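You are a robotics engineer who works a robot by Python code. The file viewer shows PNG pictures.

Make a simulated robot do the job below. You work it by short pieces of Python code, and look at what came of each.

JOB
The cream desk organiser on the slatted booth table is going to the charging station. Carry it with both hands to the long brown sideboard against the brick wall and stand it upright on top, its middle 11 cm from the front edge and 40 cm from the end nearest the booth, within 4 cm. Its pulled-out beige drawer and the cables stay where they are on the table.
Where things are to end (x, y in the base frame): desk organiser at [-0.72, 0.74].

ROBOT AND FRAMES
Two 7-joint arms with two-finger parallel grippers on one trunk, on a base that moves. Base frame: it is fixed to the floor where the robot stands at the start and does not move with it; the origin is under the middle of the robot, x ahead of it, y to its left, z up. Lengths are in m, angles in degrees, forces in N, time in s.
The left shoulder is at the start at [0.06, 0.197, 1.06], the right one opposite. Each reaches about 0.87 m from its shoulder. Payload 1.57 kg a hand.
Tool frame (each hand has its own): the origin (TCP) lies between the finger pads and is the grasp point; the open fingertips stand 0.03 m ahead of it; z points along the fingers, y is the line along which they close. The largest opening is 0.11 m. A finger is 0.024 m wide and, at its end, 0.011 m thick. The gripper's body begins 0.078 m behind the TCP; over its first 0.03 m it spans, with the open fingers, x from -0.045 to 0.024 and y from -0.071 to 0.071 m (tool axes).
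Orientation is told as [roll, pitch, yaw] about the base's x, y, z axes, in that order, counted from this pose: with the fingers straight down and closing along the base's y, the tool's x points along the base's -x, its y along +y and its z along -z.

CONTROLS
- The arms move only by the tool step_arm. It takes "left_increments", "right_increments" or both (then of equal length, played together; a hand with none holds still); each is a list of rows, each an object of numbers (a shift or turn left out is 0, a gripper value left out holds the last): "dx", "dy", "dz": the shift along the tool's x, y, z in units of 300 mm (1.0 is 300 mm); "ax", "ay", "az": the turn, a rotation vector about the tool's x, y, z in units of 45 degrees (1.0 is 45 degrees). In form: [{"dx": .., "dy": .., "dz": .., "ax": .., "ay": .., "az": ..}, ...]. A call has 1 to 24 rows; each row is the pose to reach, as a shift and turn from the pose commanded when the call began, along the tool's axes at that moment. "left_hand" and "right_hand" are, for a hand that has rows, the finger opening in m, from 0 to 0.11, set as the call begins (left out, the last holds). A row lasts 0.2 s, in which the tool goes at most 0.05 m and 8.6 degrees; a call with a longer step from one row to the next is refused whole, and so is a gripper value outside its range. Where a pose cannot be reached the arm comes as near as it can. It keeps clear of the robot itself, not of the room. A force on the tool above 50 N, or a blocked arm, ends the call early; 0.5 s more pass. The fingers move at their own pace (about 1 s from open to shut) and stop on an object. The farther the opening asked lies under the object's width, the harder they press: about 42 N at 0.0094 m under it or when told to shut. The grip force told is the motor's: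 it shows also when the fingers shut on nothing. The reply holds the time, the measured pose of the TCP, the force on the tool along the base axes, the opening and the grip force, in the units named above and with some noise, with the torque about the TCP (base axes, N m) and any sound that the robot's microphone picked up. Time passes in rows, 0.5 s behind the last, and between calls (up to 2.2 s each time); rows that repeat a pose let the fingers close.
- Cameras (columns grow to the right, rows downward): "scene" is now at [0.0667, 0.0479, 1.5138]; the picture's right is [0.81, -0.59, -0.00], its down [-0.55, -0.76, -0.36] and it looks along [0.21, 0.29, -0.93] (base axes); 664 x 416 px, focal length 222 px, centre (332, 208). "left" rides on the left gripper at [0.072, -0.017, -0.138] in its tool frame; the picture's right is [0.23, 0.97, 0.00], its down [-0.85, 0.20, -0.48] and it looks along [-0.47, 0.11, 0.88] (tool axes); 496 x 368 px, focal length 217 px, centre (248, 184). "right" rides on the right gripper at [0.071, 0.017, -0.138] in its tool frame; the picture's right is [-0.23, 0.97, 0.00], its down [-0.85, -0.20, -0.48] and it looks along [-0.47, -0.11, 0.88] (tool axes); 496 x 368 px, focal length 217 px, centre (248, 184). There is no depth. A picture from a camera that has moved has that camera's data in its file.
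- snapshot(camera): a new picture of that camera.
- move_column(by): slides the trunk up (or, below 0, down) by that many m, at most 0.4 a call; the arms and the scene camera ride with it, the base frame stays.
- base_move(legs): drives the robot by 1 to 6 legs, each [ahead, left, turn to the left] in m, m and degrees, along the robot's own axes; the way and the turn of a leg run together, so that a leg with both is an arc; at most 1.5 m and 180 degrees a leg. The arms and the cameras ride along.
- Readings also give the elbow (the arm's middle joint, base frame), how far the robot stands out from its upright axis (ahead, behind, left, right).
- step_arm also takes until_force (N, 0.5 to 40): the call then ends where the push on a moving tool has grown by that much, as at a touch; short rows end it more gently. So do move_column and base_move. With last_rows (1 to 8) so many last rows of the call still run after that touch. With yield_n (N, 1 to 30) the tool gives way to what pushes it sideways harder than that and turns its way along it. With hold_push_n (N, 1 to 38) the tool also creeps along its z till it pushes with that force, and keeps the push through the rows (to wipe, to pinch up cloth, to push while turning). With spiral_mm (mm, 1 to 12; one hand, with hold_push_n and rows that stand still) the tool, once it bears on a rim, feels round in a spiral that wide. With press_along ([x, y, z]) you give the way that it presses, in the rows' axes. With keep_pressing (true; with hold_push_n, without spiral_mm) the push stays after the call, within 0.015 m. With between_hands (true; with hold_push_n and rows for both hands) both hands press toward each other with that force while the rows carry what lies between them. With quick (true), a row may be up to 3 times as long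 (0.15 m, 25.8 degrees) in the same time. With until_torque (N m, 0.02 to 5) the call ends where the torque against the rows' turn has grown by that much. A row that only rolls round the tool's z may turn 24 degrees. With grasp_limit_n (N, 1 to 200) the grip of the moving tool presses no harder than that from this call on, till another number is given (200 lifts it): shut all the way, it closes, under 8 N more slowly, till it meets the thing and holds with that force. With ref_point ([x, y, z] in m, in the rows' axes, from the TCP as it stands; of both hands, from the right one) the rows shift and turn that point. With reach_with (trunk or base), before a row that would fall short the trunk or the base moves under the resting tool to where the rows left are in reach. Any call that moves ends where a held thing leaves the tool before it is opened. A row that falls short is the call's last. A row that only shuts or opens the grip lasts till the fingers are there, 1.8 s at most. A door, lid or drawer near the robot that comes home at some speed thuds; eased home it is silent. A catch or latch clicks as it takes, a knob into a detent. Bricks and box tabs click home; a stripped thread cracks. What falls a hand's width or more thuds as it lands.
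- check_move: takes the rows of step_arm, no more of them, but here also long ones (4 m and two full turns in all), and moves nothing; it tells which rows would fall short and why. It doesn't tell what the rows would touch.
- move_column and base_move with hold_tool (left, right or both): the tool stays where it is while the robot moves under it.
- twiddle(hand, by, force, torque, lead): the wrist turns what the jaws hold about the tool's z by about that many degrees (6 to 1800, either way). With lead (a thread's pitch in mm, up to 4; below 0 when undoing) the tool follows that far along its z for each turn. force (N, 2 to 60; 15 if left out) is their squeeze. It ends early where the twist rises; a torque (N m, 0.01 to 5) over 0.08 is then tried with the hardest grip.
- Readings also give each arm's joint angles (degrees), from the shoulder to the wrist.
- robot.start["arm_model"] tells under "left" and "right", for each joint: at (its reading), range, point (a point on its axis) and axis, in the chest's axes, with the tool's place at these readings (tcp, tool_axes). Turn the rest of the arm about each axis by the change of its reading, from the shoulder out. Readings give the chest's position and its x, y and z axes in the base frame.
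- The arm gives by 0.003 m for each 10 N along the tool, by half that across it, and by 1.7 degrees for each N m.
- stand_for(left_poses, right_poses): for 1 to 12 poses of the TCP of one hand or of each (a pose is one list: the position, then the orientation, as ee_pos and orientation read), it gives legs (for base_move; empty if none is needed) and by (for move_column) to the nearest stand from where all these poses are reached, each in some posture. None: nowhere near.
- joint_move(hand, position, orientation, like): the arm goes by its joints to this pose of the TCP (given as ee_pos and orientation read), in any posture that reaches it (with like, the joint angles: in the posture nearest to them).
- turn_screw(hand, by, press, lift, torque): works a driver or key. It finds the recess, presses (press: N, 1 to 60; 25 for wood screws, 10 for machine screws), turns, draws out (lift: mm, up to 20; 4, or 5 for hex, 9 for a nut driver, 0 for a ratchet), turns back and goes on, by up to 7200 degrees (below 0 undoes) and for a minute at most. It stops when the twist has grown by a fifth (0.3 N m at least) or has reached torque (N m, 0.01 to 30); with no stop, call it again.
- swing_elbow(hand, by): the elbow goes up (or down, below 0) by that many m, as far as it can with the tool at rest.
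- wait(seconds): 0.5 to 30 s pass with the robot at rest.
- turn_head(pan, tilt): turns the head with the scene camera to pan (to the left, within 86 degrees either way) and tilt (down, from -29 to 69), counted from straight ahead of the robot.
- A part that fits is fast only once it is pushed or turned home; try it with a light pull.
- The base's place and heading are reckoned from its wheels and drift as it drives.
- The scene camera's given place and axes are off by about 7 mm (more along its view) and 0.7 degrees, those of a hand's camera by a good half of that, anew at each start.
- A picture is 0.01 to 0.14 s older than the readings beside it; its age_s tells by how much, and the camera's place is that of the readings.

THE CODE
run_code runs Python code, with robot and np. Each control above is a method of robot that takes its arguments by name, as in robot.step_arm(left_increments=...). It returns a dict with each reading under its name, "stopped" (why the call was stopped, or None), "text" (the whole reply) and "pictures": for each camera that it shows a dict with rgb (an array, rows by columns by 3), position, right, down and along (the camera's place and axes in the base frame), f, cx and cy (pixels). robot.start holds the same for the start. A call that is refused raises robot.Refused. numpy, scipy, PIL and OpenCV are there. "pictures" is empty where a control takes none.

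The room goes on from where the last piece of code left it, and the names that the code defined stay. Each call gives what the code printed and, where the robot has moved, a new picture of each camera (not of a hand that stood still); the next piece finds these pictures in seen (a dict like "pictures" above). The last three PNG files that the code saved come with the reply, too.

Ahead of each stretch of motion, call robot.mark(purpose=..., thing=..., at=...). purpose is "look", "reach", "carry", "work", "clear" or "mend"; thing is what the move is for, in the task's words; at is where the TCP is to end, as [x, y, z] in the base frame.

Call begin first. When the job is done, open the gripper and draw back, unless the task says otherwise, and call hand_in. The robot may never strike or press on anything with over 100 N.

Request:
begin()

```text
The code runs in /workdir/runs/start0.
t: 0.0
left_ee_pos: [0.3389, 0.3673, 1.0586]
left_orientation: [0.0, 0.2, 0.0]
left_wrist_force: [-0.2, -0.5, 0.3]
left_torque: [-0.02, 0.0, -0.01]
left_grip_width: 0.1101
left_grip_force: 0.0
left_joint angles: [26.9, -2.7, -4.3, 112.0, -0.2, 70.6, -31.2]
left_elbow: [0.0771, 0.2071, 1.3697]
right_ee_pos: [0.4381, -0.2934, 1.0614]
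right_orientation: [-0.1, 0.1, 0.0]
right_wrist_force: [0.0, 0.3, 0.0]
right_torque: [-0.03, -0.02, 0.04]
right_grip_width: 0.1102
right_grip_force: 0.0
right_joint angles: [17.4, 8.7, 3.4, 98.2, -0.5, 73.1, -13.9]
right_elbow: [0.1383, -0.2199, 1.3609]
trunk travel left (down, up): [-0.555, 0.435]
robot x, y, heading: [-0.0004, 0.0018, 0.1]
stands out: [0.483, 0.29, 0.437, 0.364]
chest position: [0.0018, 0.0013, 1.0592]
chest axes: [[1.0, 0.0, -0.0015], [0.0, 1.0, -0.0002], [0.0015, 0.0002, 1.0]]
head pan, tilt: [54.1, 68.8]
at 0 s; pictures: scene, right, left
```

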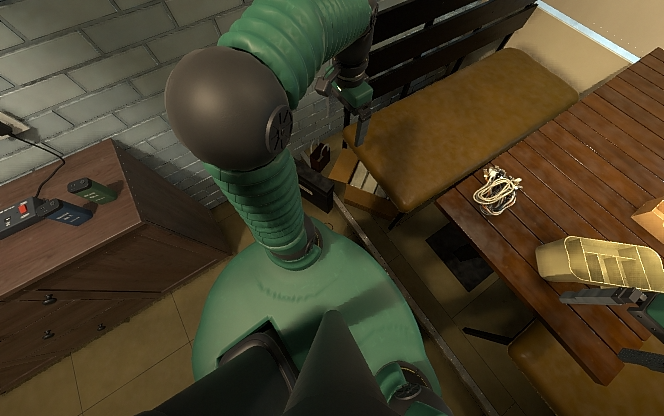

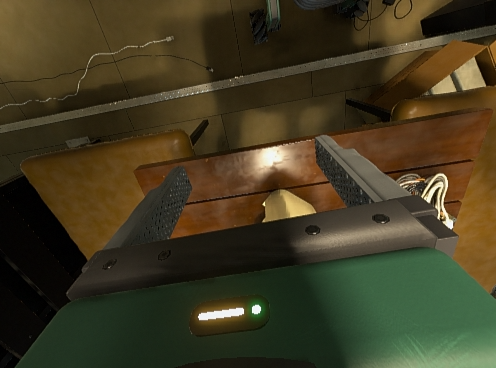

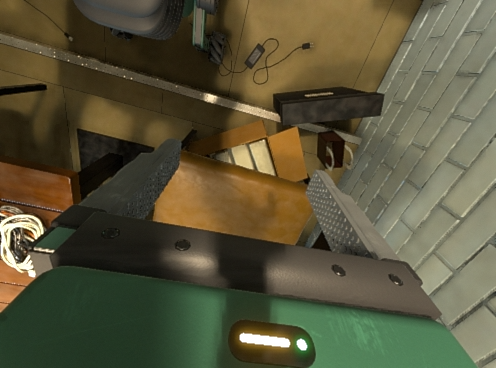

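```python
import numpy as np, json
from PIL import Image
s=robot.start
for k,v in s.items():
    if k not in('pictures','text'): print(k,v)
for c,p in s['pictures'].items():
    print(c,{k:v for k,v in p.items() if k!='rgb'})
def save(p,name,sc=2,box=None):
    im=Image.fromarray(np.asarray(p['rgb']).astype(np.uint8))
    if box: im=im.crop(box)
    im=im.resize((int(im.width*sc),int(im.height*sc)),Image.LANCZOS); im.save(name)
save(s['pictures']['scene'],'a.png',2)
print([m for m in dir(robot) if not m.startswith('_')])
```

```text
stopped None
t 0.0
left_ee_pos [0.3389, 0.3673, 1.0586]
left_orientation [0.0, 0.2, 0.0]
left_wrist_force [-0.2, -0.5, 0.3]
left_torque [-0.02, 0.0, -0.01]
left_grip_width 0.1101
left_grip_force 0.0
left_joint angles [26.9, -2.7, -4.3, 112.0, -0.2, 70.6, -31.2]
left_elbow [0.0771, 0.2071, 1.3697]
right_ee_pos [0.4381, -0.2934, 1.0614]
right_orientation [-0.1, 0.1, 0.0]
right_wrist_force [0.0, 0.3, 0.0]
right_torque [-0.03, -0.02, 0.04]
right_grip_width 0.1102
right_grip_force 0.0
right_joint angles [17.4, 8.7, 3.4, 98.2, -0.5, 73.1, -13.9]
right_elbow [0.1383, -0.2199, 1.3609]
trunk travel left (down, up) [-0.555, 0.435]
robot x, y, heading [-0.0004, 0.0018, 0.1]
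stands out [0.483, 0.29, 0.437, 0.364]
chest position [0.0018, 0.0013, 1.0592]
chest axes [[1.0, 0.0, -0.0015], [0.0, 1.0, -0.0002], [0.0015, 0.0002, 1.0]]
head pan, tilt [54.1, 68.8]
arm_model {'left': {'at': [26.95, -2.7, -4.27, 112.03, -0.2, 70.63, -31.15], 'range': [[-129.0, 129.0], [-18.0, 155.0], [-147.0, 147.0], [2.0, 147.0], [-164.0, 164.0], [-115.0, 115.0], [-172.0, 172.0]], 'point': [[0.0586, 0.197, -0.0989], [0.0585, 0.197, 0.0011], [0.0544, 0.195, 0.0942], [0.0753, 0.2087, 0.3131], [0.1652, 0.2632, 0.3139], [0.3352, 0.3659, 0.2445], [0.3353, 0.3659, 0.1745]], 'axis': [[-0.0015, -0.0002, 1.0], [-0.4532, 0.8914, -0.0005], [0.0434, 0.0215, -0.9988], [-0.5183, 0.8552, -0.0041], [-0.808, -0.4881, 0.3299], [-0.5173, 0.8558, -0.0008], [-0.002, -0.0002, 1.0]], 'slides': [False, False, False, False, False, False, False], 'tcp': [0.3357, 0.3659, 0.0015], 'tool_axes': [[-1.0, 0.0, -0.002], [0.0, 1.0, 0.0002], [0.002, 0.0002, -1.0]]}, 'right': {'at': [17.38, 8.68, 3.4, 98.23, -0.53, 73.08, -13.86], 'range': [[-129.0, 129.0], [-18.0, 155.0], [-147.0, 147.0], [2.0, 147.0], [-164.0, 164.0], [-115.0, 115.0], [-172.0, 172.0]], 'point': [[0.0586, -0.1974, -0.099], [0.0585, -0.1974, 0.001], [0.0717, -0.2016, 0.0932], [0.1368, -0.2199, 0.3028], [0.2387, -0.2454, 0.3082], [0.4342, -0.2936, 0.2473], [0.4344, -0.2936, 0.1773]], 'axis': [[0.0015, 0.0002, -1.0], [0.2987, 0.9543, 0.0006], [0.1426, -0.0453, 0.9887], [0.2422, 0.9702, 0.0095], [0.9294, -0.2292, -0.2893], [0.2396, 0.9709, 0.0006], [0.0019, 0.0002, -1.0]], 'slides': [False, False, False, False, False, False, False], 'tcp': [0.4347, -0.2935, 0.0043], 'tool_axes': [[-1.0, 0.0, -0.0019], [0.0, 1.0, 0.0002], [0.0019, 0.0002, -1.0]]}}
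scene {'position': array([0.0667, 0.0479, 1.5138]), 'right': array([ 0.8105, -0.5857, -0.0011]), 'down': array([-0.5464, -0.7555, -0.3614]), 'along': array([ 0.2109,  0.2935, -0.9324]), 'f': 222.5, 'cx': 332.0, 'cy': 208.0, 'age_s': 0.033}
right {'position': array([ 0.3671, -0.2786,  1.1992]), 'right': array([ 2.267e-01,  9.740e-01, -8.000e-04]), 'down': array([ 0.8565, -0.1989,  0.4763]), 'along': array([ 0.4637, -0.1086, -0.8792]), 'f': 217.1, 'cx': 248.0, 'cy': 184.0, 'age_s': 0.017}
left {'position': array([0.2666, 0.3495, 1.1975]), 'right': array([-2.274e-01,  9.737e-01, -4.000e-04]), 'down': array([0.8559, 0.2001, 0.477 ]), 'along': array([ 0.4646,  0.1081, -0.8789]), 'f': 217.1, 'cx': 248.0, 'cy': 184.0, 'age_s': 0.022}
['Refused', 'start']
at 0 s; pictures: a.png
```

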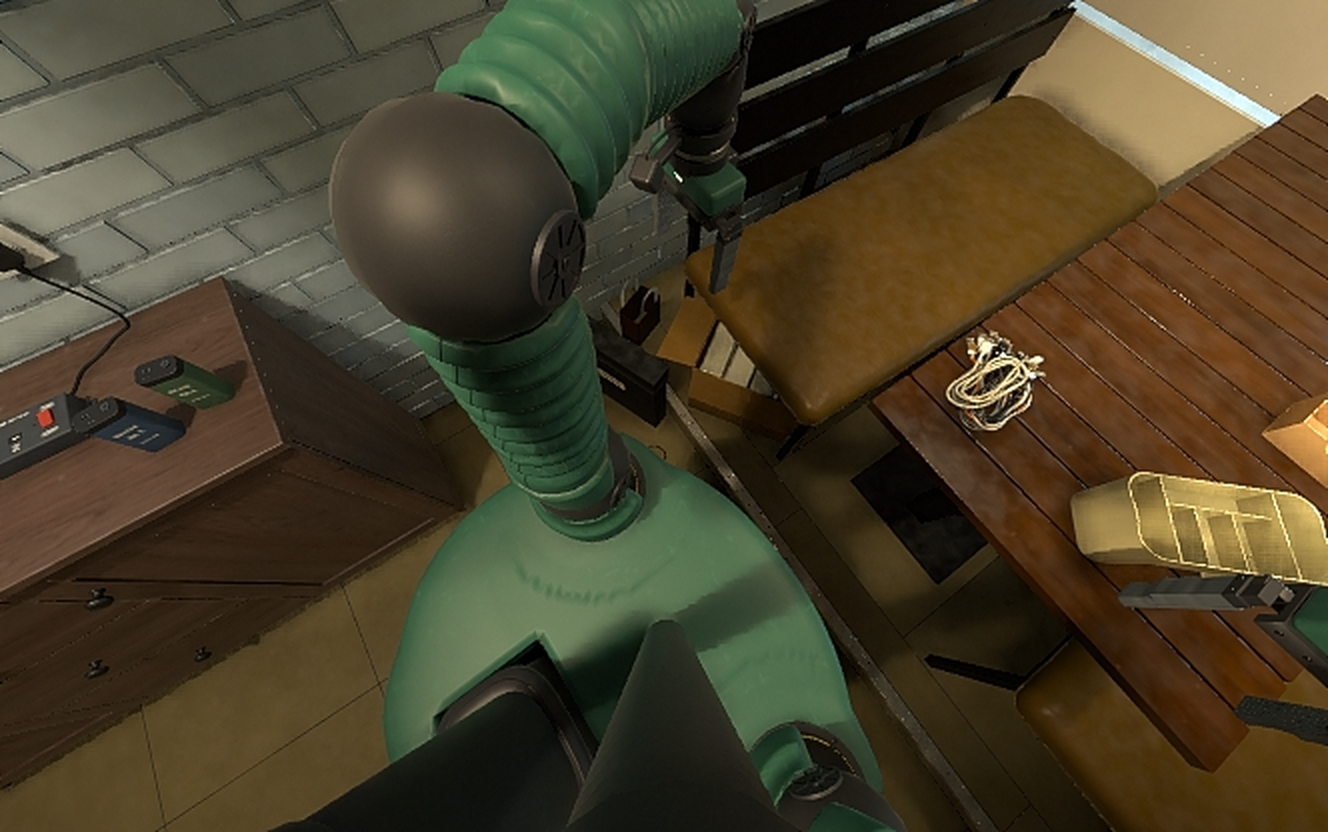

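```python
P0=s['pictures']['scene']
robot.mark(purpose="look",thing="desk organiser",at=[0.4381,-0.2934,1.0614])
r=robot.turn_head(pan=-15,tilt=55)
print(r['text'])
P1=robot.snapshot(camera='scene')['pictures']['scene']
print({k:v for k,v in P1.items() if k!='rgb'})
save(P1,'a.png',2)
```

```text
t: 1.8
left_ee_pos: [0.3386, 0.3672, 1.0583]
left_orientation: [0.0, 0.2, 0.0]
left_wrist_force: [1.0, 0.6, 0.0]
left_torque: [0.0, -0.01, -0.01]
left_grip_width: 0.1101
left_grip_force: 0.1
left_joint angles: [26.9, -2.7, -4.3, 112.1, -0.2, 70.6, -31.2]
left_elbow: [0.0771, 0.2071, 1.3697]
right_ee_pos: [0.4378, -0.2934, 1.061]
right_orientation: [-0.1, 0.1, 0.0]
right_wrist_force: [1.1, 0.6, 0.1]
right_torque: [-0.02, -0.03, 0.01]
right_grip_width: 0.1102
right_grip_force: 0.1
right_joint angles: [17.4, 8.7, 3.4, 98.3, -0.6, 73.1, -13.9]
right_elbow: [0.1383, -0.2199, 1.3609]
trunk travel left (down, up): [-0.555, 0.435]
robot x, y, heading: [-0.0004, 0.0018, 0.1]
stands out: [0.483, 0.29, 0.437, 0.364]
chest position: [0.0019, 0.0012, 1.0592]
chest axes: [[1.0, 0.0, -0.0015], [0.0, 1.0, -0.0001], [0.0015, 0.0001, 1.0]]
head pan, tilt: [-15.0, 55.1]
{'position': array([ 0.1064, -0.0198,  1.53  ]), 'right': array([-2.596e-01, -9.657e-01,  5.000e-04]), 'down': array([-0.7928,  0.2128, -0.5711]), 'along': array([ 0.5514, -0.1487, -0.8209]), 'f': 222.5, 'cx': 332.0, 'cy': 208.0, 'age_s': 0.029}
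at 2 s; pictures: scene, a.png
```

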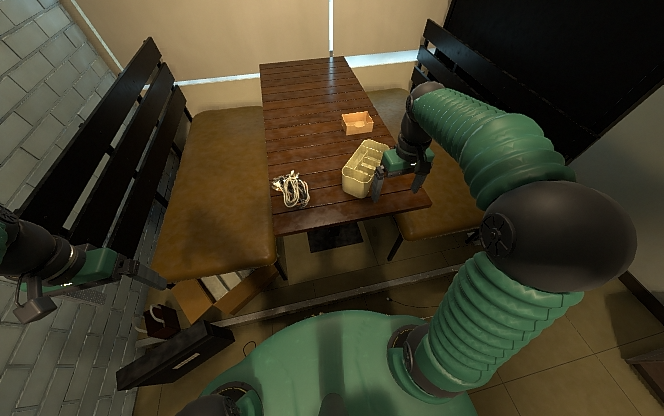

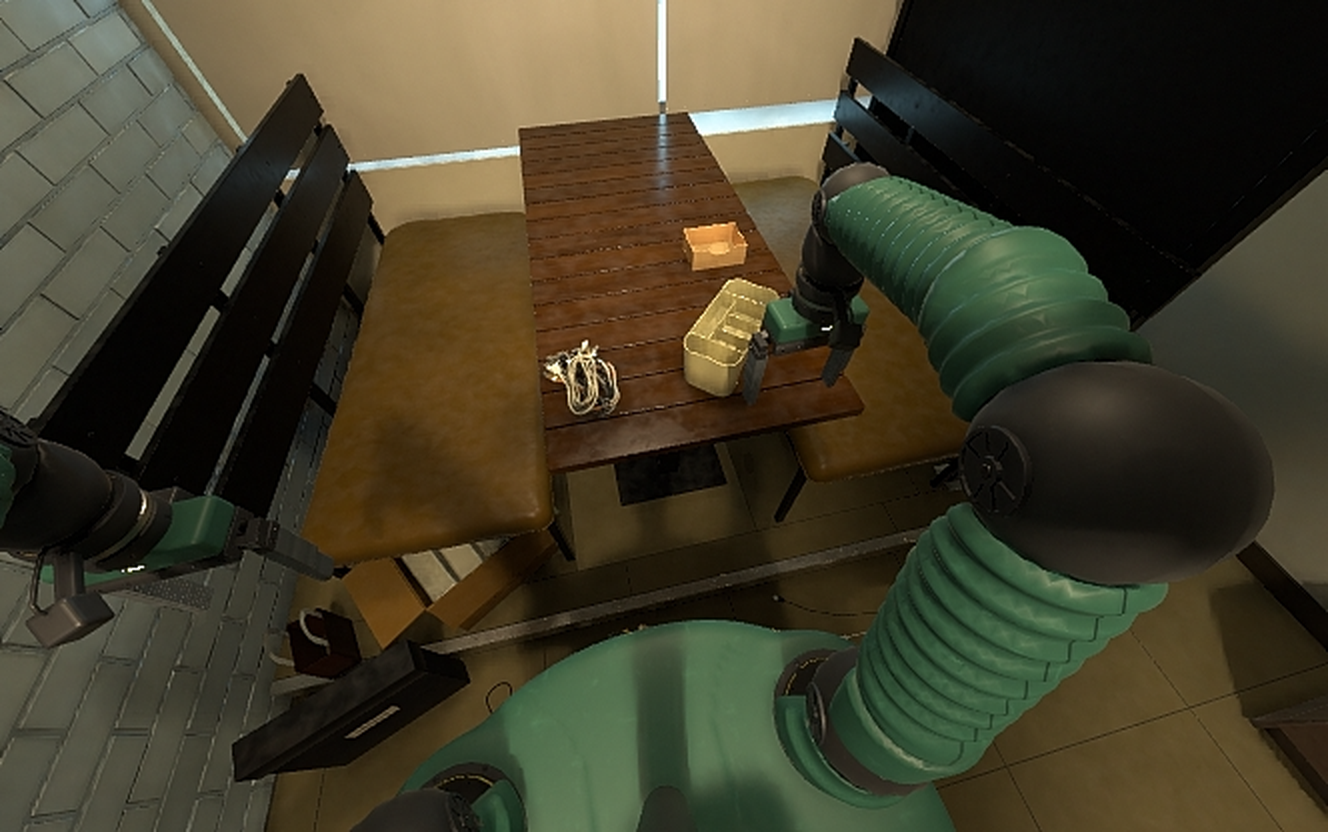

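```python
def avg(cam,n=8):
    ps=[robot.snapshot(camera=cam)['pictures'][cam] for _ in range(n)]
    p=dict(ps[-1]); p['rgb']=np.mean([np.asarray(q['rgb'],float) for q in ps],0); return p
P1=avg('scene'); R1=avg('right'); L1=avg('left')
save(P1,'a.png',10,(320,100,420,210))
save(P0,'b.png',8,(524,190,664,320))
save(R1,'c.png',3)
```

```text
at 2 s; pictures: a.png, b.png, c.png
```

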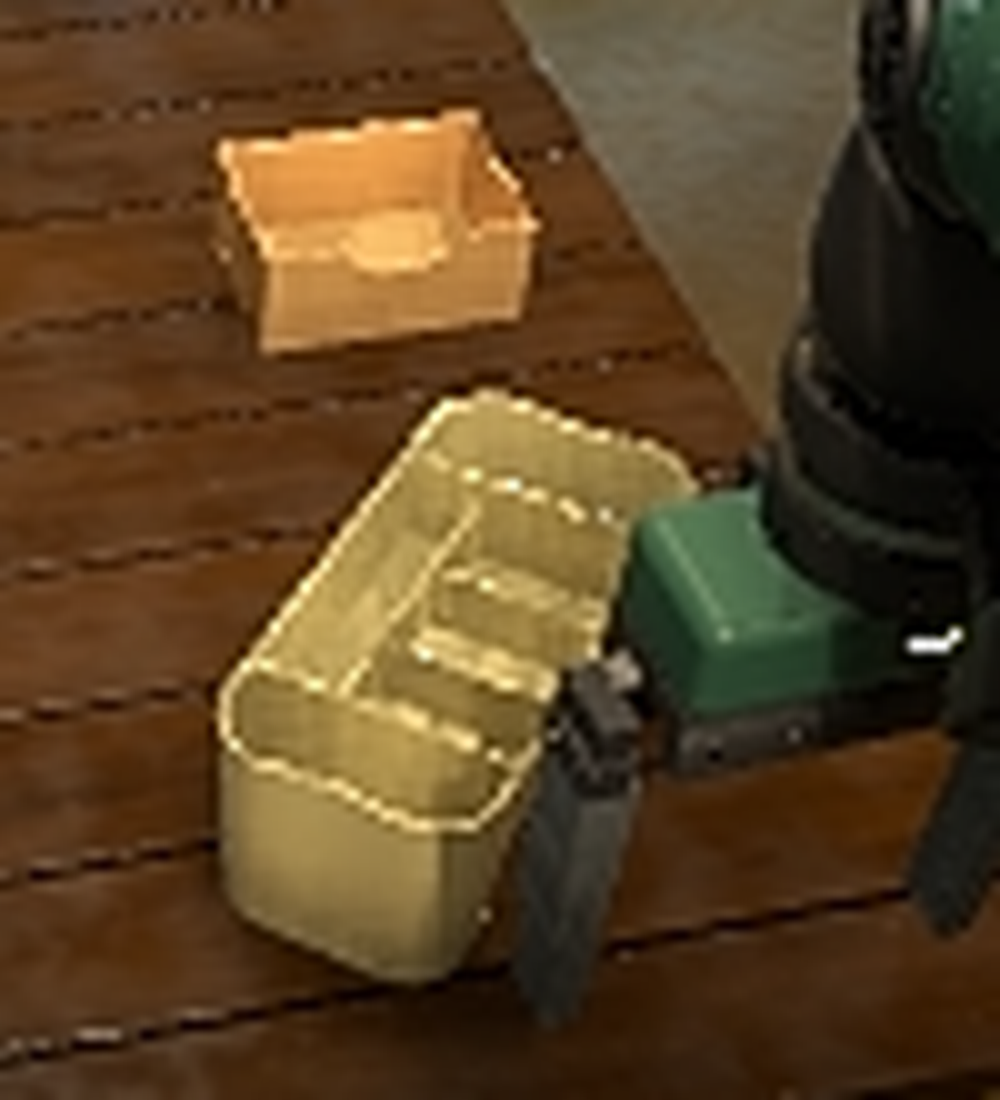

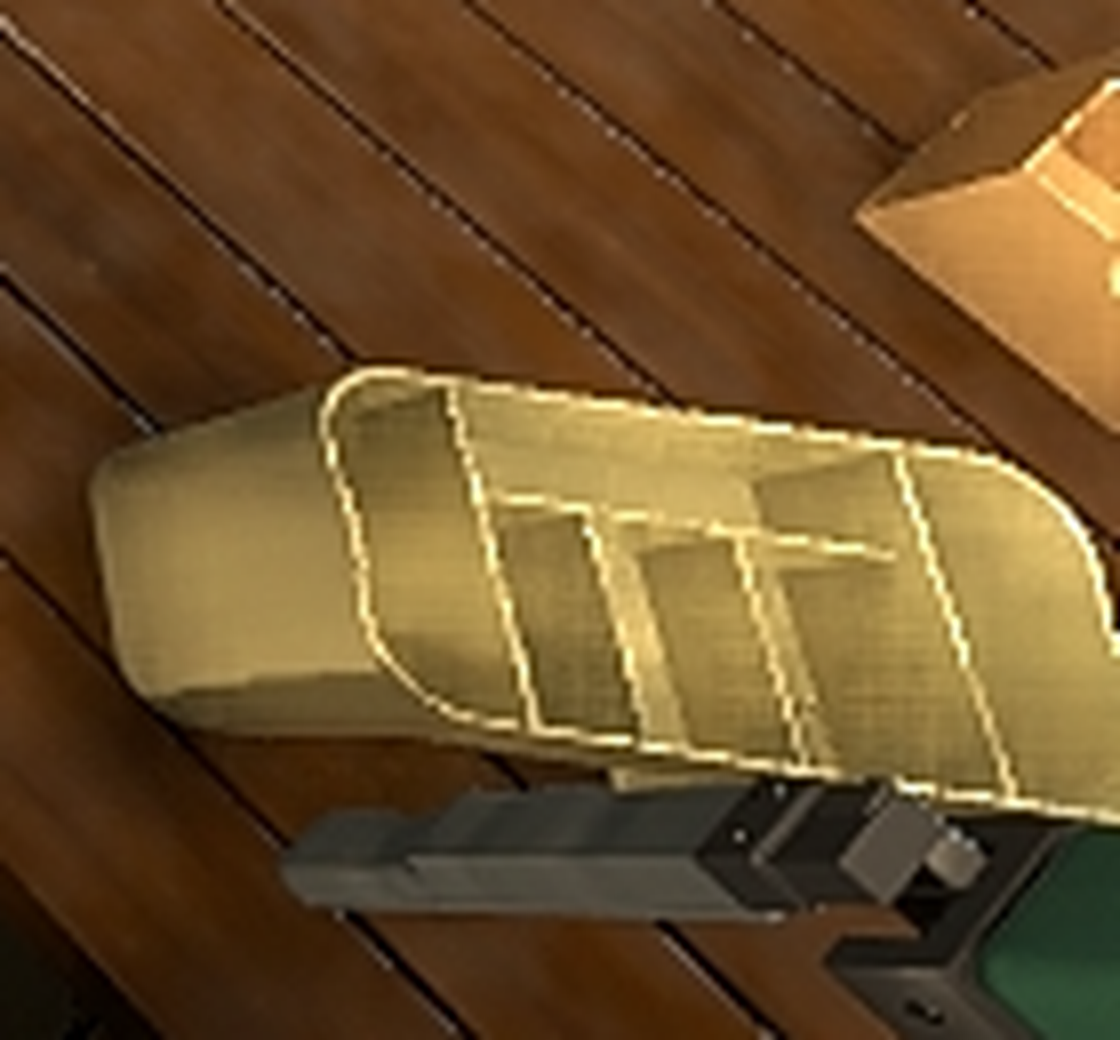

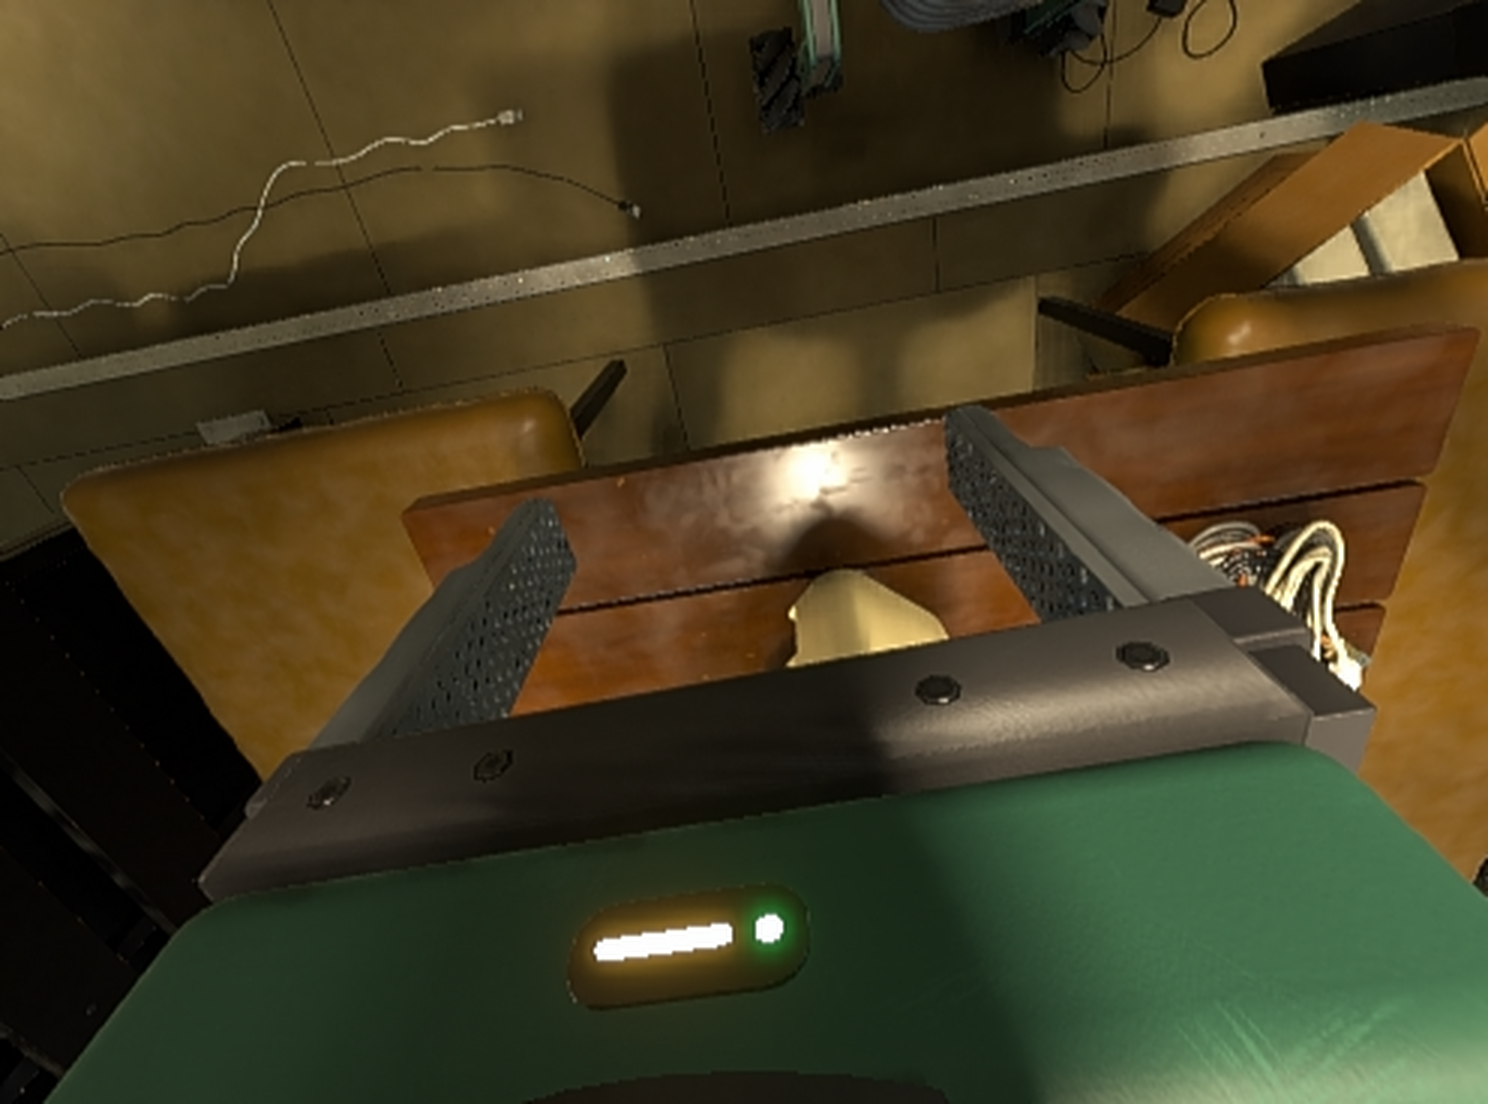

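```python
def ray(p,u,v):
    d=np.array(p['along'])+np.array(p['right'])*(u-p['cx'])/p['f']+np.array(p['down'])*(v-p['cy'])/p['f']
    return np.array(p['position']),d/np.linalg.norm(d)
def onz(p,u,v,z):
    o,d=ray(p,u,v); return o+d*(z-o[2])/d[2]
def tri(*obs):
    A=np.zeros((3,3));b=np.zeros(3);rs=[]
    for p,u,v in obs:
        o,d=ray(p,u,v);M=np.eye(3)-np.outer(d,d);A+=M;b+=M@o;rs.append((o,M))
    x=np.linalg.solve(A,b);return x.round(4),[round(float(np.linalg.norm(M@(x-o))),4) for o,M in rs]
def proj(p,X):
    d=np.array(X)-p['position'];z=d@p['along'];return np.stack([p['cx']+p['f']*(d@p['right'])/z,p['cy']+p['f']*(d@p['down'])/z],-1)
np.set_printoptions(precision=4,suppress=True)
print('tbl NL',tri((P0,436.5,201),(P1,274.5,234.5),(R1,492.7,110)))
print('tbl NR',tri((P0,606,385.5),(P1,431.5,203.5),(R1,134.3,171.3)))
print('org bottom corner',tri((P1,361,198),(R1,281,190)))
save(P1,'a.png',5,(250,150,450,260))
save(L1,'b.png',3)
save(P0,'c.png',4,(0,100,260,400))
```

```text
tbl NL (array([0.5097, 0.0781, 0.8457]), [0.0015, 0.0008, 0.0015])
tbl NR (array([ 0.4743, -0.4972,  0.8696]), [0.0016, 0.0005, 0.0018])
org bottom corner (array([ 0.5811, -0.2645,  0.8453]), [0.0014, 0.0014])
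at 2 s; pictures: a.png, b.png, c.png
```

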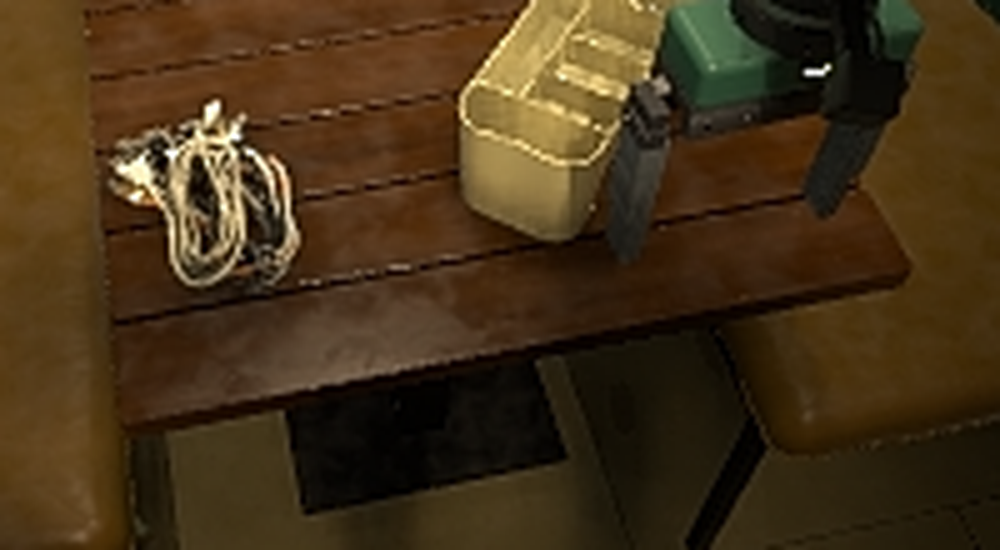

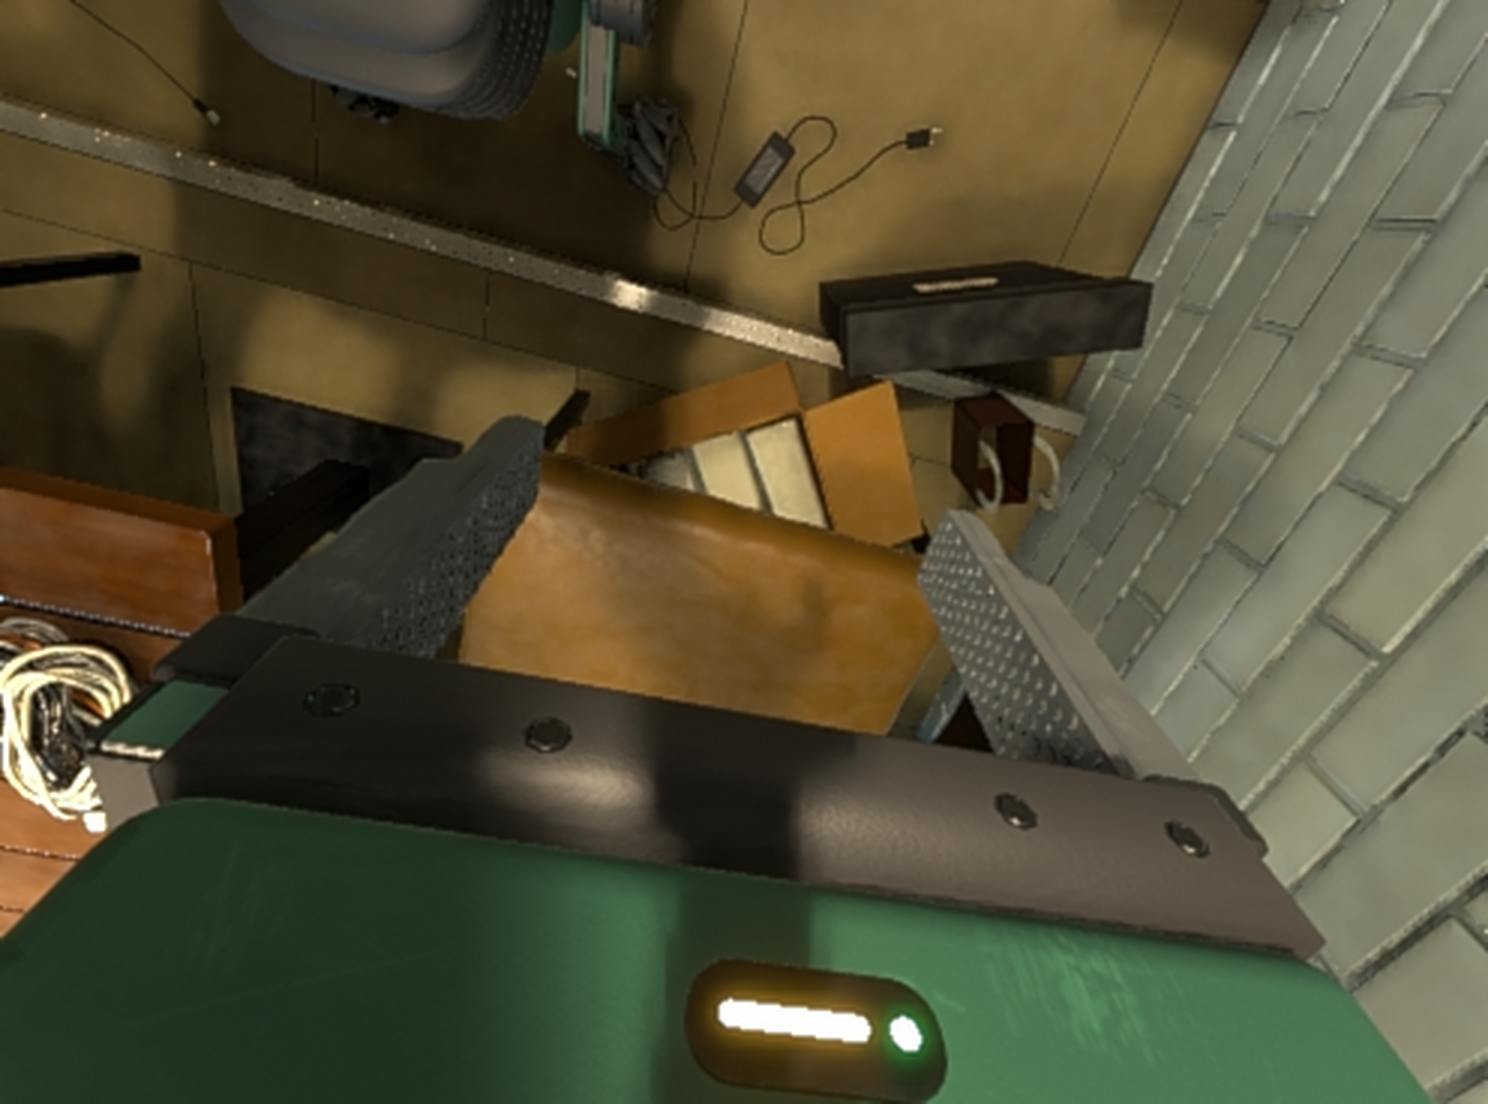

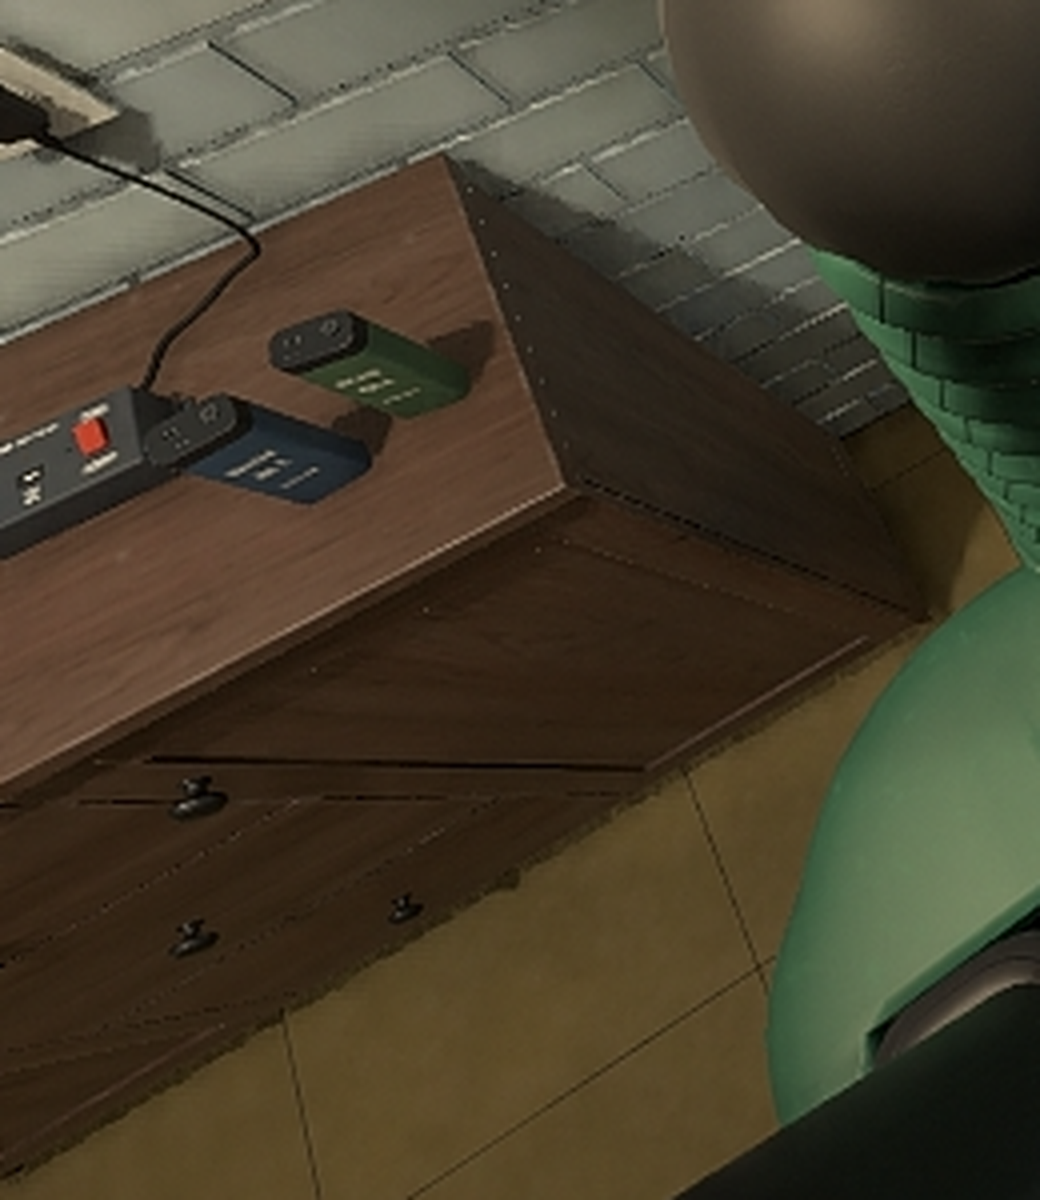

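```python
import cv2
def ortho(p,z,x0,x1,y0,y1,res,grid=0.1):
    # up = +x, left = +y
    H=int((x1-x0)/res);W=int((y1-y0)/res)
    xs=x1-(np.arange(H)+.5)*res; ys=y1-(np.arange(W)+.5)*res
    X=np.stack(np.broadcast_arrays(xs[:,None],ys[None,:],z),-1)
    uv=proj(p,X)-0.5
    zz=(X-p['position'])@p['along']; uv[zz<0.01]=-10
    im=cv2.remap(np.asarray(p['rgb'],np.float32),uv[...,0].astype(np.float32),uv[...,1].astype(np.float32),cv2.INTER_CUBIC)
    im=np.ascontiguousarray(np.clip(im,0,255).astype(np.uint8)); ov=im.copy()
    for x in np.arange(np.ceil(x0/grid)*grid,x1,grid):
        r_=int((x1-x)/res);cv2.line(ov,(0,r_),(W,r_),(0,255,255),1);
    for y in np.arange(np.ceil(y0/grid)*grid,y1,grid):
        c=int((y1-y)/res);cv2.line(ov,(c,0),(c,H),(0,255,255),1)
    im=cv2.addWeighted(im,.75,ov,.25,0)
    for x in np.arange(np.ceil(x0/grid)*grid,x1,grid): cv2.putText(im,'%.2f'%x,(2,int((x1-x)/res)-2),0,.4,(255,255,255),1)
    for y in np.arange(np.ceil(y0/grid)*grid,y1,grid): cv2.putText(im,'%.2f'%y,(int((y1-y)/res)+2,12),0,.4,(255,255,255),1)
    return im
print('NL',tri((P0,436.5,201),(P1,274.3,235),(R1,492.7,111),(L1,70.5,177)))
print('bench leg L',tri((P1,285.5,280),(R1,346.5,102.5),(L1,194,132.5),(P0,390,229)))
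print('bench leg R',tri((P1,389,260),(R1,207,121.5),(L1,46,87.5),(P0,463.5,330)))
print('tbl foot',tri((P1,363.2,242),(L1,77.5,129.3),(P0,469.5,291.5)))
print('rim pts', tri((P0,524+452/8,190+385/8),(P1,320+25.2,100+66.5)), tri((P0,524+535/8,190+728/8),(P1,320+52.5,100+76.8)))
Image.fromarray(np.hstack([ortho(p,0.13,-0.3,0.9,-1.0,1.0,0.003) for p in (L1,R1)])).save('a.png')
Image.fromarray(np.hstack([ortho(p,0.95,0.45,0.95,-0.55,-0.05,0.0007,0.05) for p in (P0,P1)])).save('b.png')
Image.fromarray(np.hstack([ortho(p,0.85,0.45,0.95,-0.55,-0.05,0.001,0.05) for p in (P0,P1,R1)])).save('c.png')
```

```text
NL (array([0.5096, 0.0781, 0.8464]), [0.0017, 0.0017, 0.0028, 0.001])
bench leg L (array([0.6165, 0.1505, 0.0867]), [0.01, 0.0066, 0.0062, 0.0025])
bench leg R (array([ 0.5536, -0.5322,  0.1116]), [0.0031, 0.0021, 0.006, 0.003])
tbl foot (array([ 0.7218, -0.4093,  0.1248]), [0.0055, 0.0023, 0.0031])
rim pts (array([ 0.6668, -0.2199,  0.9464]), [0.0015, 0.0015]) (array([ 0.6116, -0.3092,  0.9237]), [0.0015, 0.0015])
at 2 s; pictures: a.png, b.png, c.png
```

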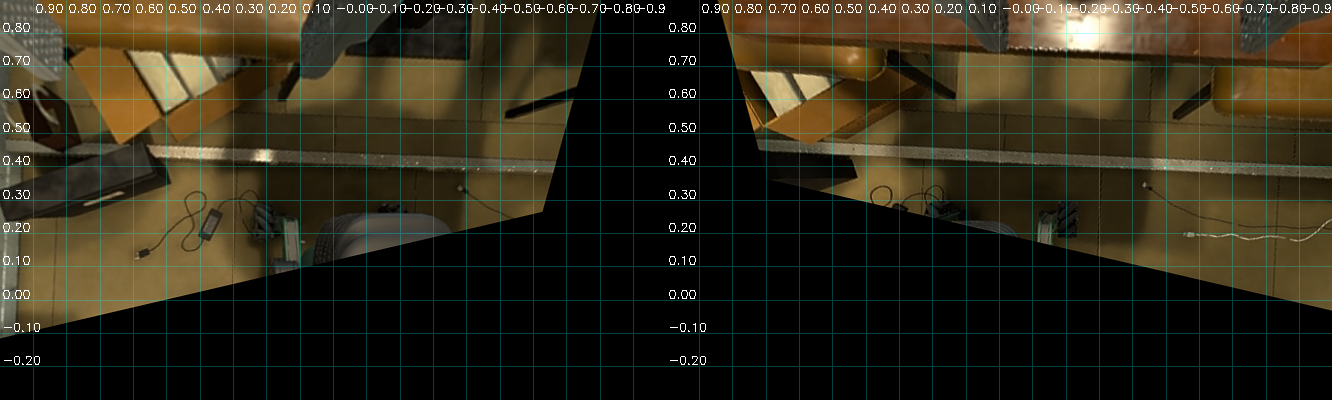

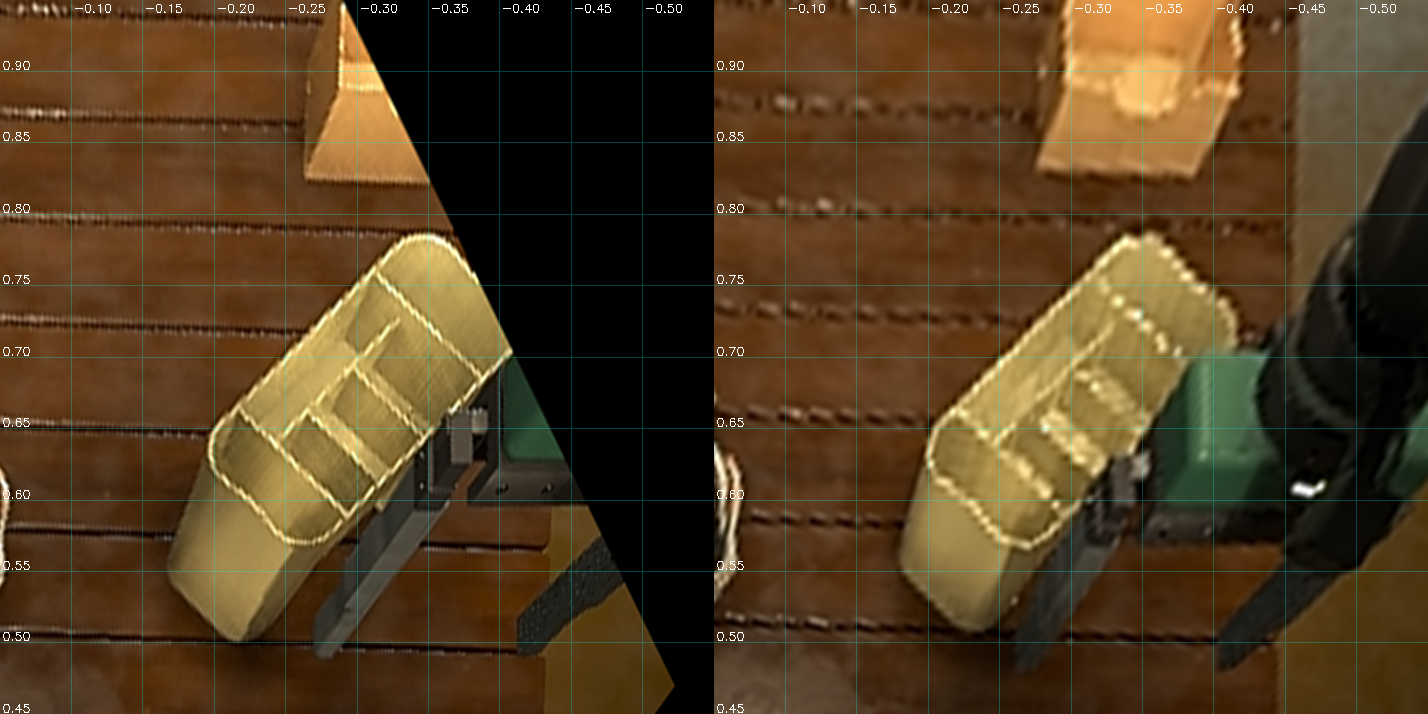

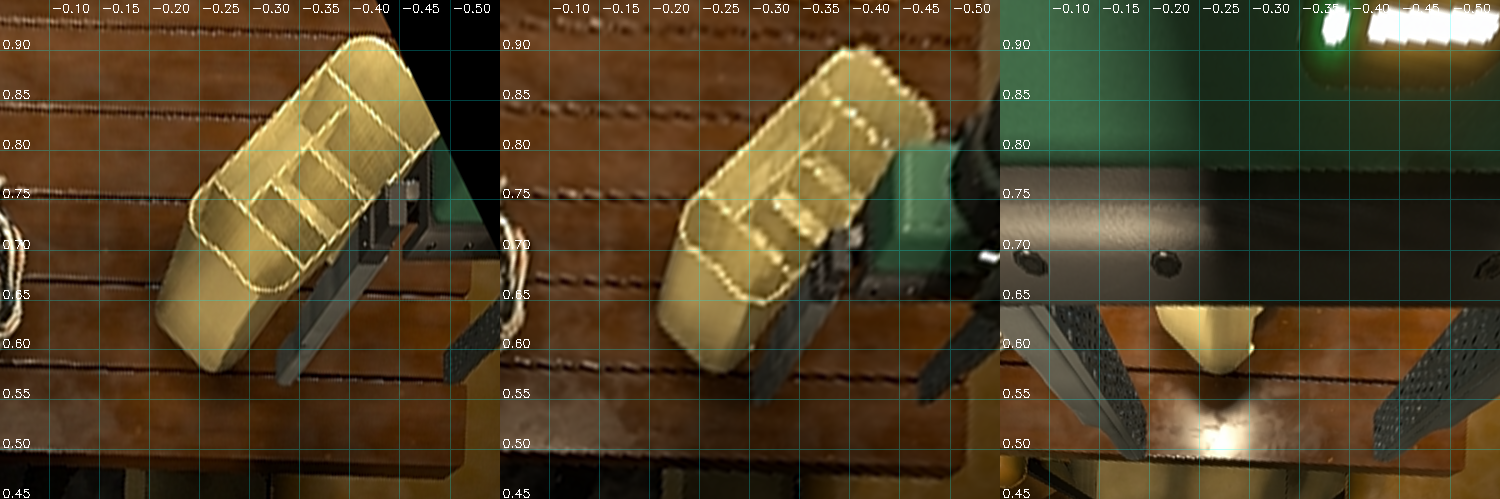

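```python
from scipy.optimize import minimize
from scipy.ndimage import map_coordinates, gaussian_filter
def rrect(cx,cy,z,ang,L,W,r,n=200):
    pts=[]
    a,b=L/2-r,W/2-r
    for (sx,sy,t0) in ((1,1,0),(-1,1,90),(-1,-1,180),(1,-1,270)):
        for t in np.linspace(t0,t0+90,10): pts.append((sx*a+r*np.cos(np.radians(t)),sy*b+r*np.sin(np.radians(t))))
        if t0==0: pts+= [(x,W/2) for x in np.linspace(a,-a,40)[1:-1]]
        if t0==90: pts+= [(-L/2,y) for y in np.linspace(b,-b,18)[1:-1]]
        if t0==180: pts+= [(x,-W/2) for x in np.linspace(-a,a,40)[1:-1]]
        if t0==270: pts+= [(L/2,y) for y in np.linspace(-b,b,18)[1:-1]]
    p=np.array(pts);c,s_=np.cos(np.radians(ang)),np.sin(np.radians(ang))
    return np.c_[cx+c*p[:,0]-s_*p[:,1],cy+s_*p[:,0]+c*p[:,1],np.full(len(p),z)]
def ridge(p,sg=0.6):
    g=np.asarray(p['rgb'],float)[...,:2].mean(-1)
    op=cv2.morphologyEx(g.astype(np.float32),cv2.MORPH_TOPHAT,np.ones((3,3),np.uint8))
    return gaussian_filter(np.minimum(op,70),sg)
def score(q,ps):
    X=rrect(*q);t=0
    for p,R in ps:
        uv=proj(p,X)-0.5;t+=map_coordinates(R,[uv[:,1],uv[:,0]],order=1).mean()
    return -t
q=np.array([0.678,-0.305,0.948,-45,0.245,0.115,0.025]);sc=np.array([.003,.003,.003,1,.003,.003,.003])
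for sg in (1.2,0.6):
    ps=[(P0,ridge(P0,sg)),(P1,ridge(P1,sg))]
    res=minimize(lambda x:score(q+x*sc,ps),np.zeros(7),method='Powell');q=q+res.x*sc;print(q,res.fun)
def overlay(p,curves,name,sc=6,box=None):
    im=Image.fromarray(np.asarray(p['rgb']).astype(np.uint8))
    box=box or (0,0,im.width,im.height)
    im=im.crop(box);im=np.array(im.resize((int(im.width*sc),int(im.height*sc)),Image.LANCZOS))
    for X,col in curves:
        for u,v in (proj(p,np.atleast_2d(X))-box[:2])*sc: cv2.circle(im,(int(u),int(v)),1,col,-1)
    if name: Image.fromarray(im).save(name)
    return im
qb=q.copy();qb[2]=0.85
cur=[(rrect(*q),(255,0,0)),(rrect(*qb),(0,0,255))]
overlay(P1,cur,'a.png',10,(330,130,400,210));overlay(P0,cur,'b.png',8,(524,220,664,310))
f=onz(P0,231,254.5,0);print('floor corner',f)
for z in (0.75,0.8,0.85,0.9): print(z,onz(P0,141.5,221,z),onz(P0,110.5,138.5,z),onz(P0,0,295.5,z),'blue',onz(P0,77,226,z),'strip',onz(P0,0,240,z))
print('cables',onz(R1,212,70,0),onz(R1,172,38,0),onz(R1,170,58,0),'edge',onz(R1,200,86,.12),'wheel',onz(R1,255,44,.075),onz(R1,267,43,.075))
```

```text
[  0.6762  -0.3018   0.9451 -44.4738   0.2407   0.1067   0.0526] -33.10949
[  0.6759  -0.302    0.9451 -44.1555   0.2412   0.1068   0.0526] -46.342476
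floor corner [-0.3408  0.6512  0.    ]
0.75 [-0.3462  0.6499  0.75  ] [-0.3302  1.0862  0.75  ] [-0.7971  0.6675  0.75  ] blue [-0.5395  0.7666  0.75  ] strip [-0.7704  0.8708  0.75  ]
0.8 [-0.3192  0.6105  0.8   ] [-0.3042  1.0182  0.8   ] [-0.7406  0.6269  0.8   ] blue [-0.4998  0.7195  0.8   ] strip [-0.7156  0.8169  0.8   ]
0.85 [-0.2921  0.5711  0.85  ] [-0.2782  0.9503  0.85  ] [-0.684   0.5864  0.85  ] blue [-0.4601  0.6725  0.85  ] strip [-0.6608  0.7631  0.85  ]
0.9 [-0.2651  0.5317  0.9   ] [-0.2523  0.8823  0.9   ] [-0.6275  0.5458  0.9   ] blue [-0.4204  0.6254  0.9   ] strip [-0.606   0.7092  0.9   ]
cables [ 0.3406 -0.4547  0.    ] [ 0.174  -0.5946  0.    ] [ 0.2465 -0.6349  0.    ] edge [ 0.3924 -0.5097  0.12  ] wheel [ 0.2887 -0.2304  0.075 ] [ 0.297  -0.1787  0.075 ]
at 2 s; pictures: a.png, b.png
```

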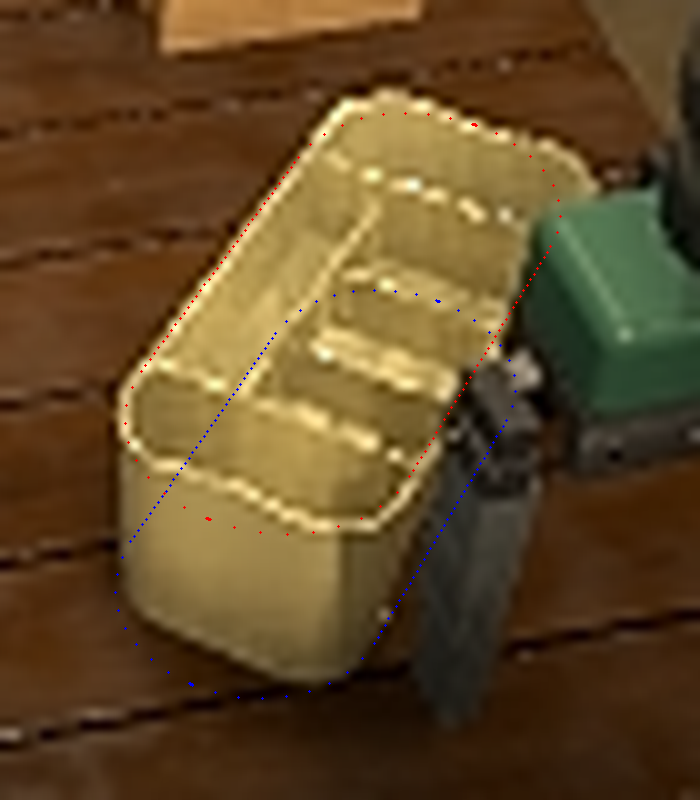

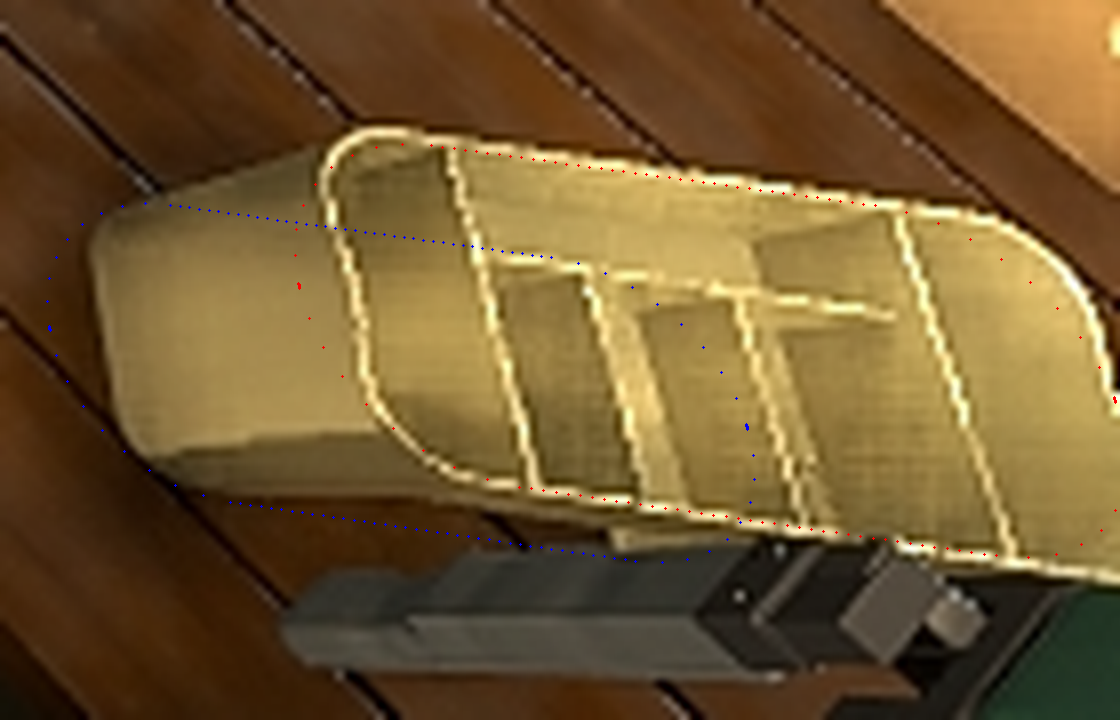

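```python
q=np.array([0.680,-0.306,0.948,-44.5,0.230,0.11,0.024]);sc=np.array([.002,.002,.002,.5,.002,.002,.0])
for sg in (0.8,0.5):
    ps=[(P0,ridge(P0,sg)),(P1,ridge(P1,sg))]
    res=minimize(lambda x:score(q+x*sc,ps),np.zeros(7),method='Nelder-Mead',options=dict(initial_simplex=np.vstack([np.zeros(7),np.eye(7)]),maxiter=3000));q=q+res.x*sc;print(q,res.fun)
qb=q.copy();qb[2]=0.85
cur=[(rrect(*q),(255,0,0)),(rrect(*qb),(0,0,255))]
overlay(P1,cur,'a.png',10,(330,130,400,210));overlay(P0,cur,'b.png',8,(524,220,664,310));overlay(R1,cur,'c.png',8,(240,170,340,240))
from scipy.spatial.transform import Rotation as Rot, Slerp
R0=np.diag([-1.,1,-1])
def Rof(o): return Rot.from_euler('xyz',o,degrees=True).as_matrix()@R0
def oof(R): return Rot.from_matrix(R@R0.T).as_euler('xyz',degrees=True)
u=np.array([np.cos(np.radians(q[3])),np.sin(np.radians(q[3])),0]);C=q[:3].copy()
gl=C-u*q[4]/2;gr=C+u*q[4]/2;print(gl,gr)
for tilt in (0,15,25):
    o=[0,-tilt,q[3]+90]
    print(tilt,Rof(o)[:,2],robot.stand_for(left_poses=[list(gl+[0,0,-.01])+o,list(gl+[0,0,.08])+o],right_poses=[list(gr+[0,0,-.01])+o,list(gr+[0,0,.08])+o]))
```

```text
[  0.6809  -0.3073   0.9459 -44.6999   0.2252   0.1075   0.024 ] -48.26973342895508
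[  0.681   -0.3073   0.9459 -44.7196   0.2252   0.1076   0.024 ] -61.183189392089844
[ 0.601  -0.228   0.9459] [ 0.761  -0.3865  0.9459]
0 [ 0.  0. -1.] {'stopped': None, 'text': 'legs: None\nby: None', 'legs': None, 'by': None, 'pictures': {}}
15 [ 0.1821  0.1839 -0.9659] {'stopped': None, 'text': 'legs: [[0.075, -0.225, 0.0]]\nby: 0.1', 'legs': [[0.075, -0.225, 0.0]], 'by': 0.1, 'pictures': {}}
25 [ 0.2974  0.3003 -0.9063] {'stopped': None, 'text': 'legs: [[0.075, -0.225, 0.0]]\nby: 0.1', 'legs': [[0.075, -0.225, 0.0]], 'by': 0.1, 'pictures': {}}
at 2 s; pictures: scene, a.png, b.png, c.png
```

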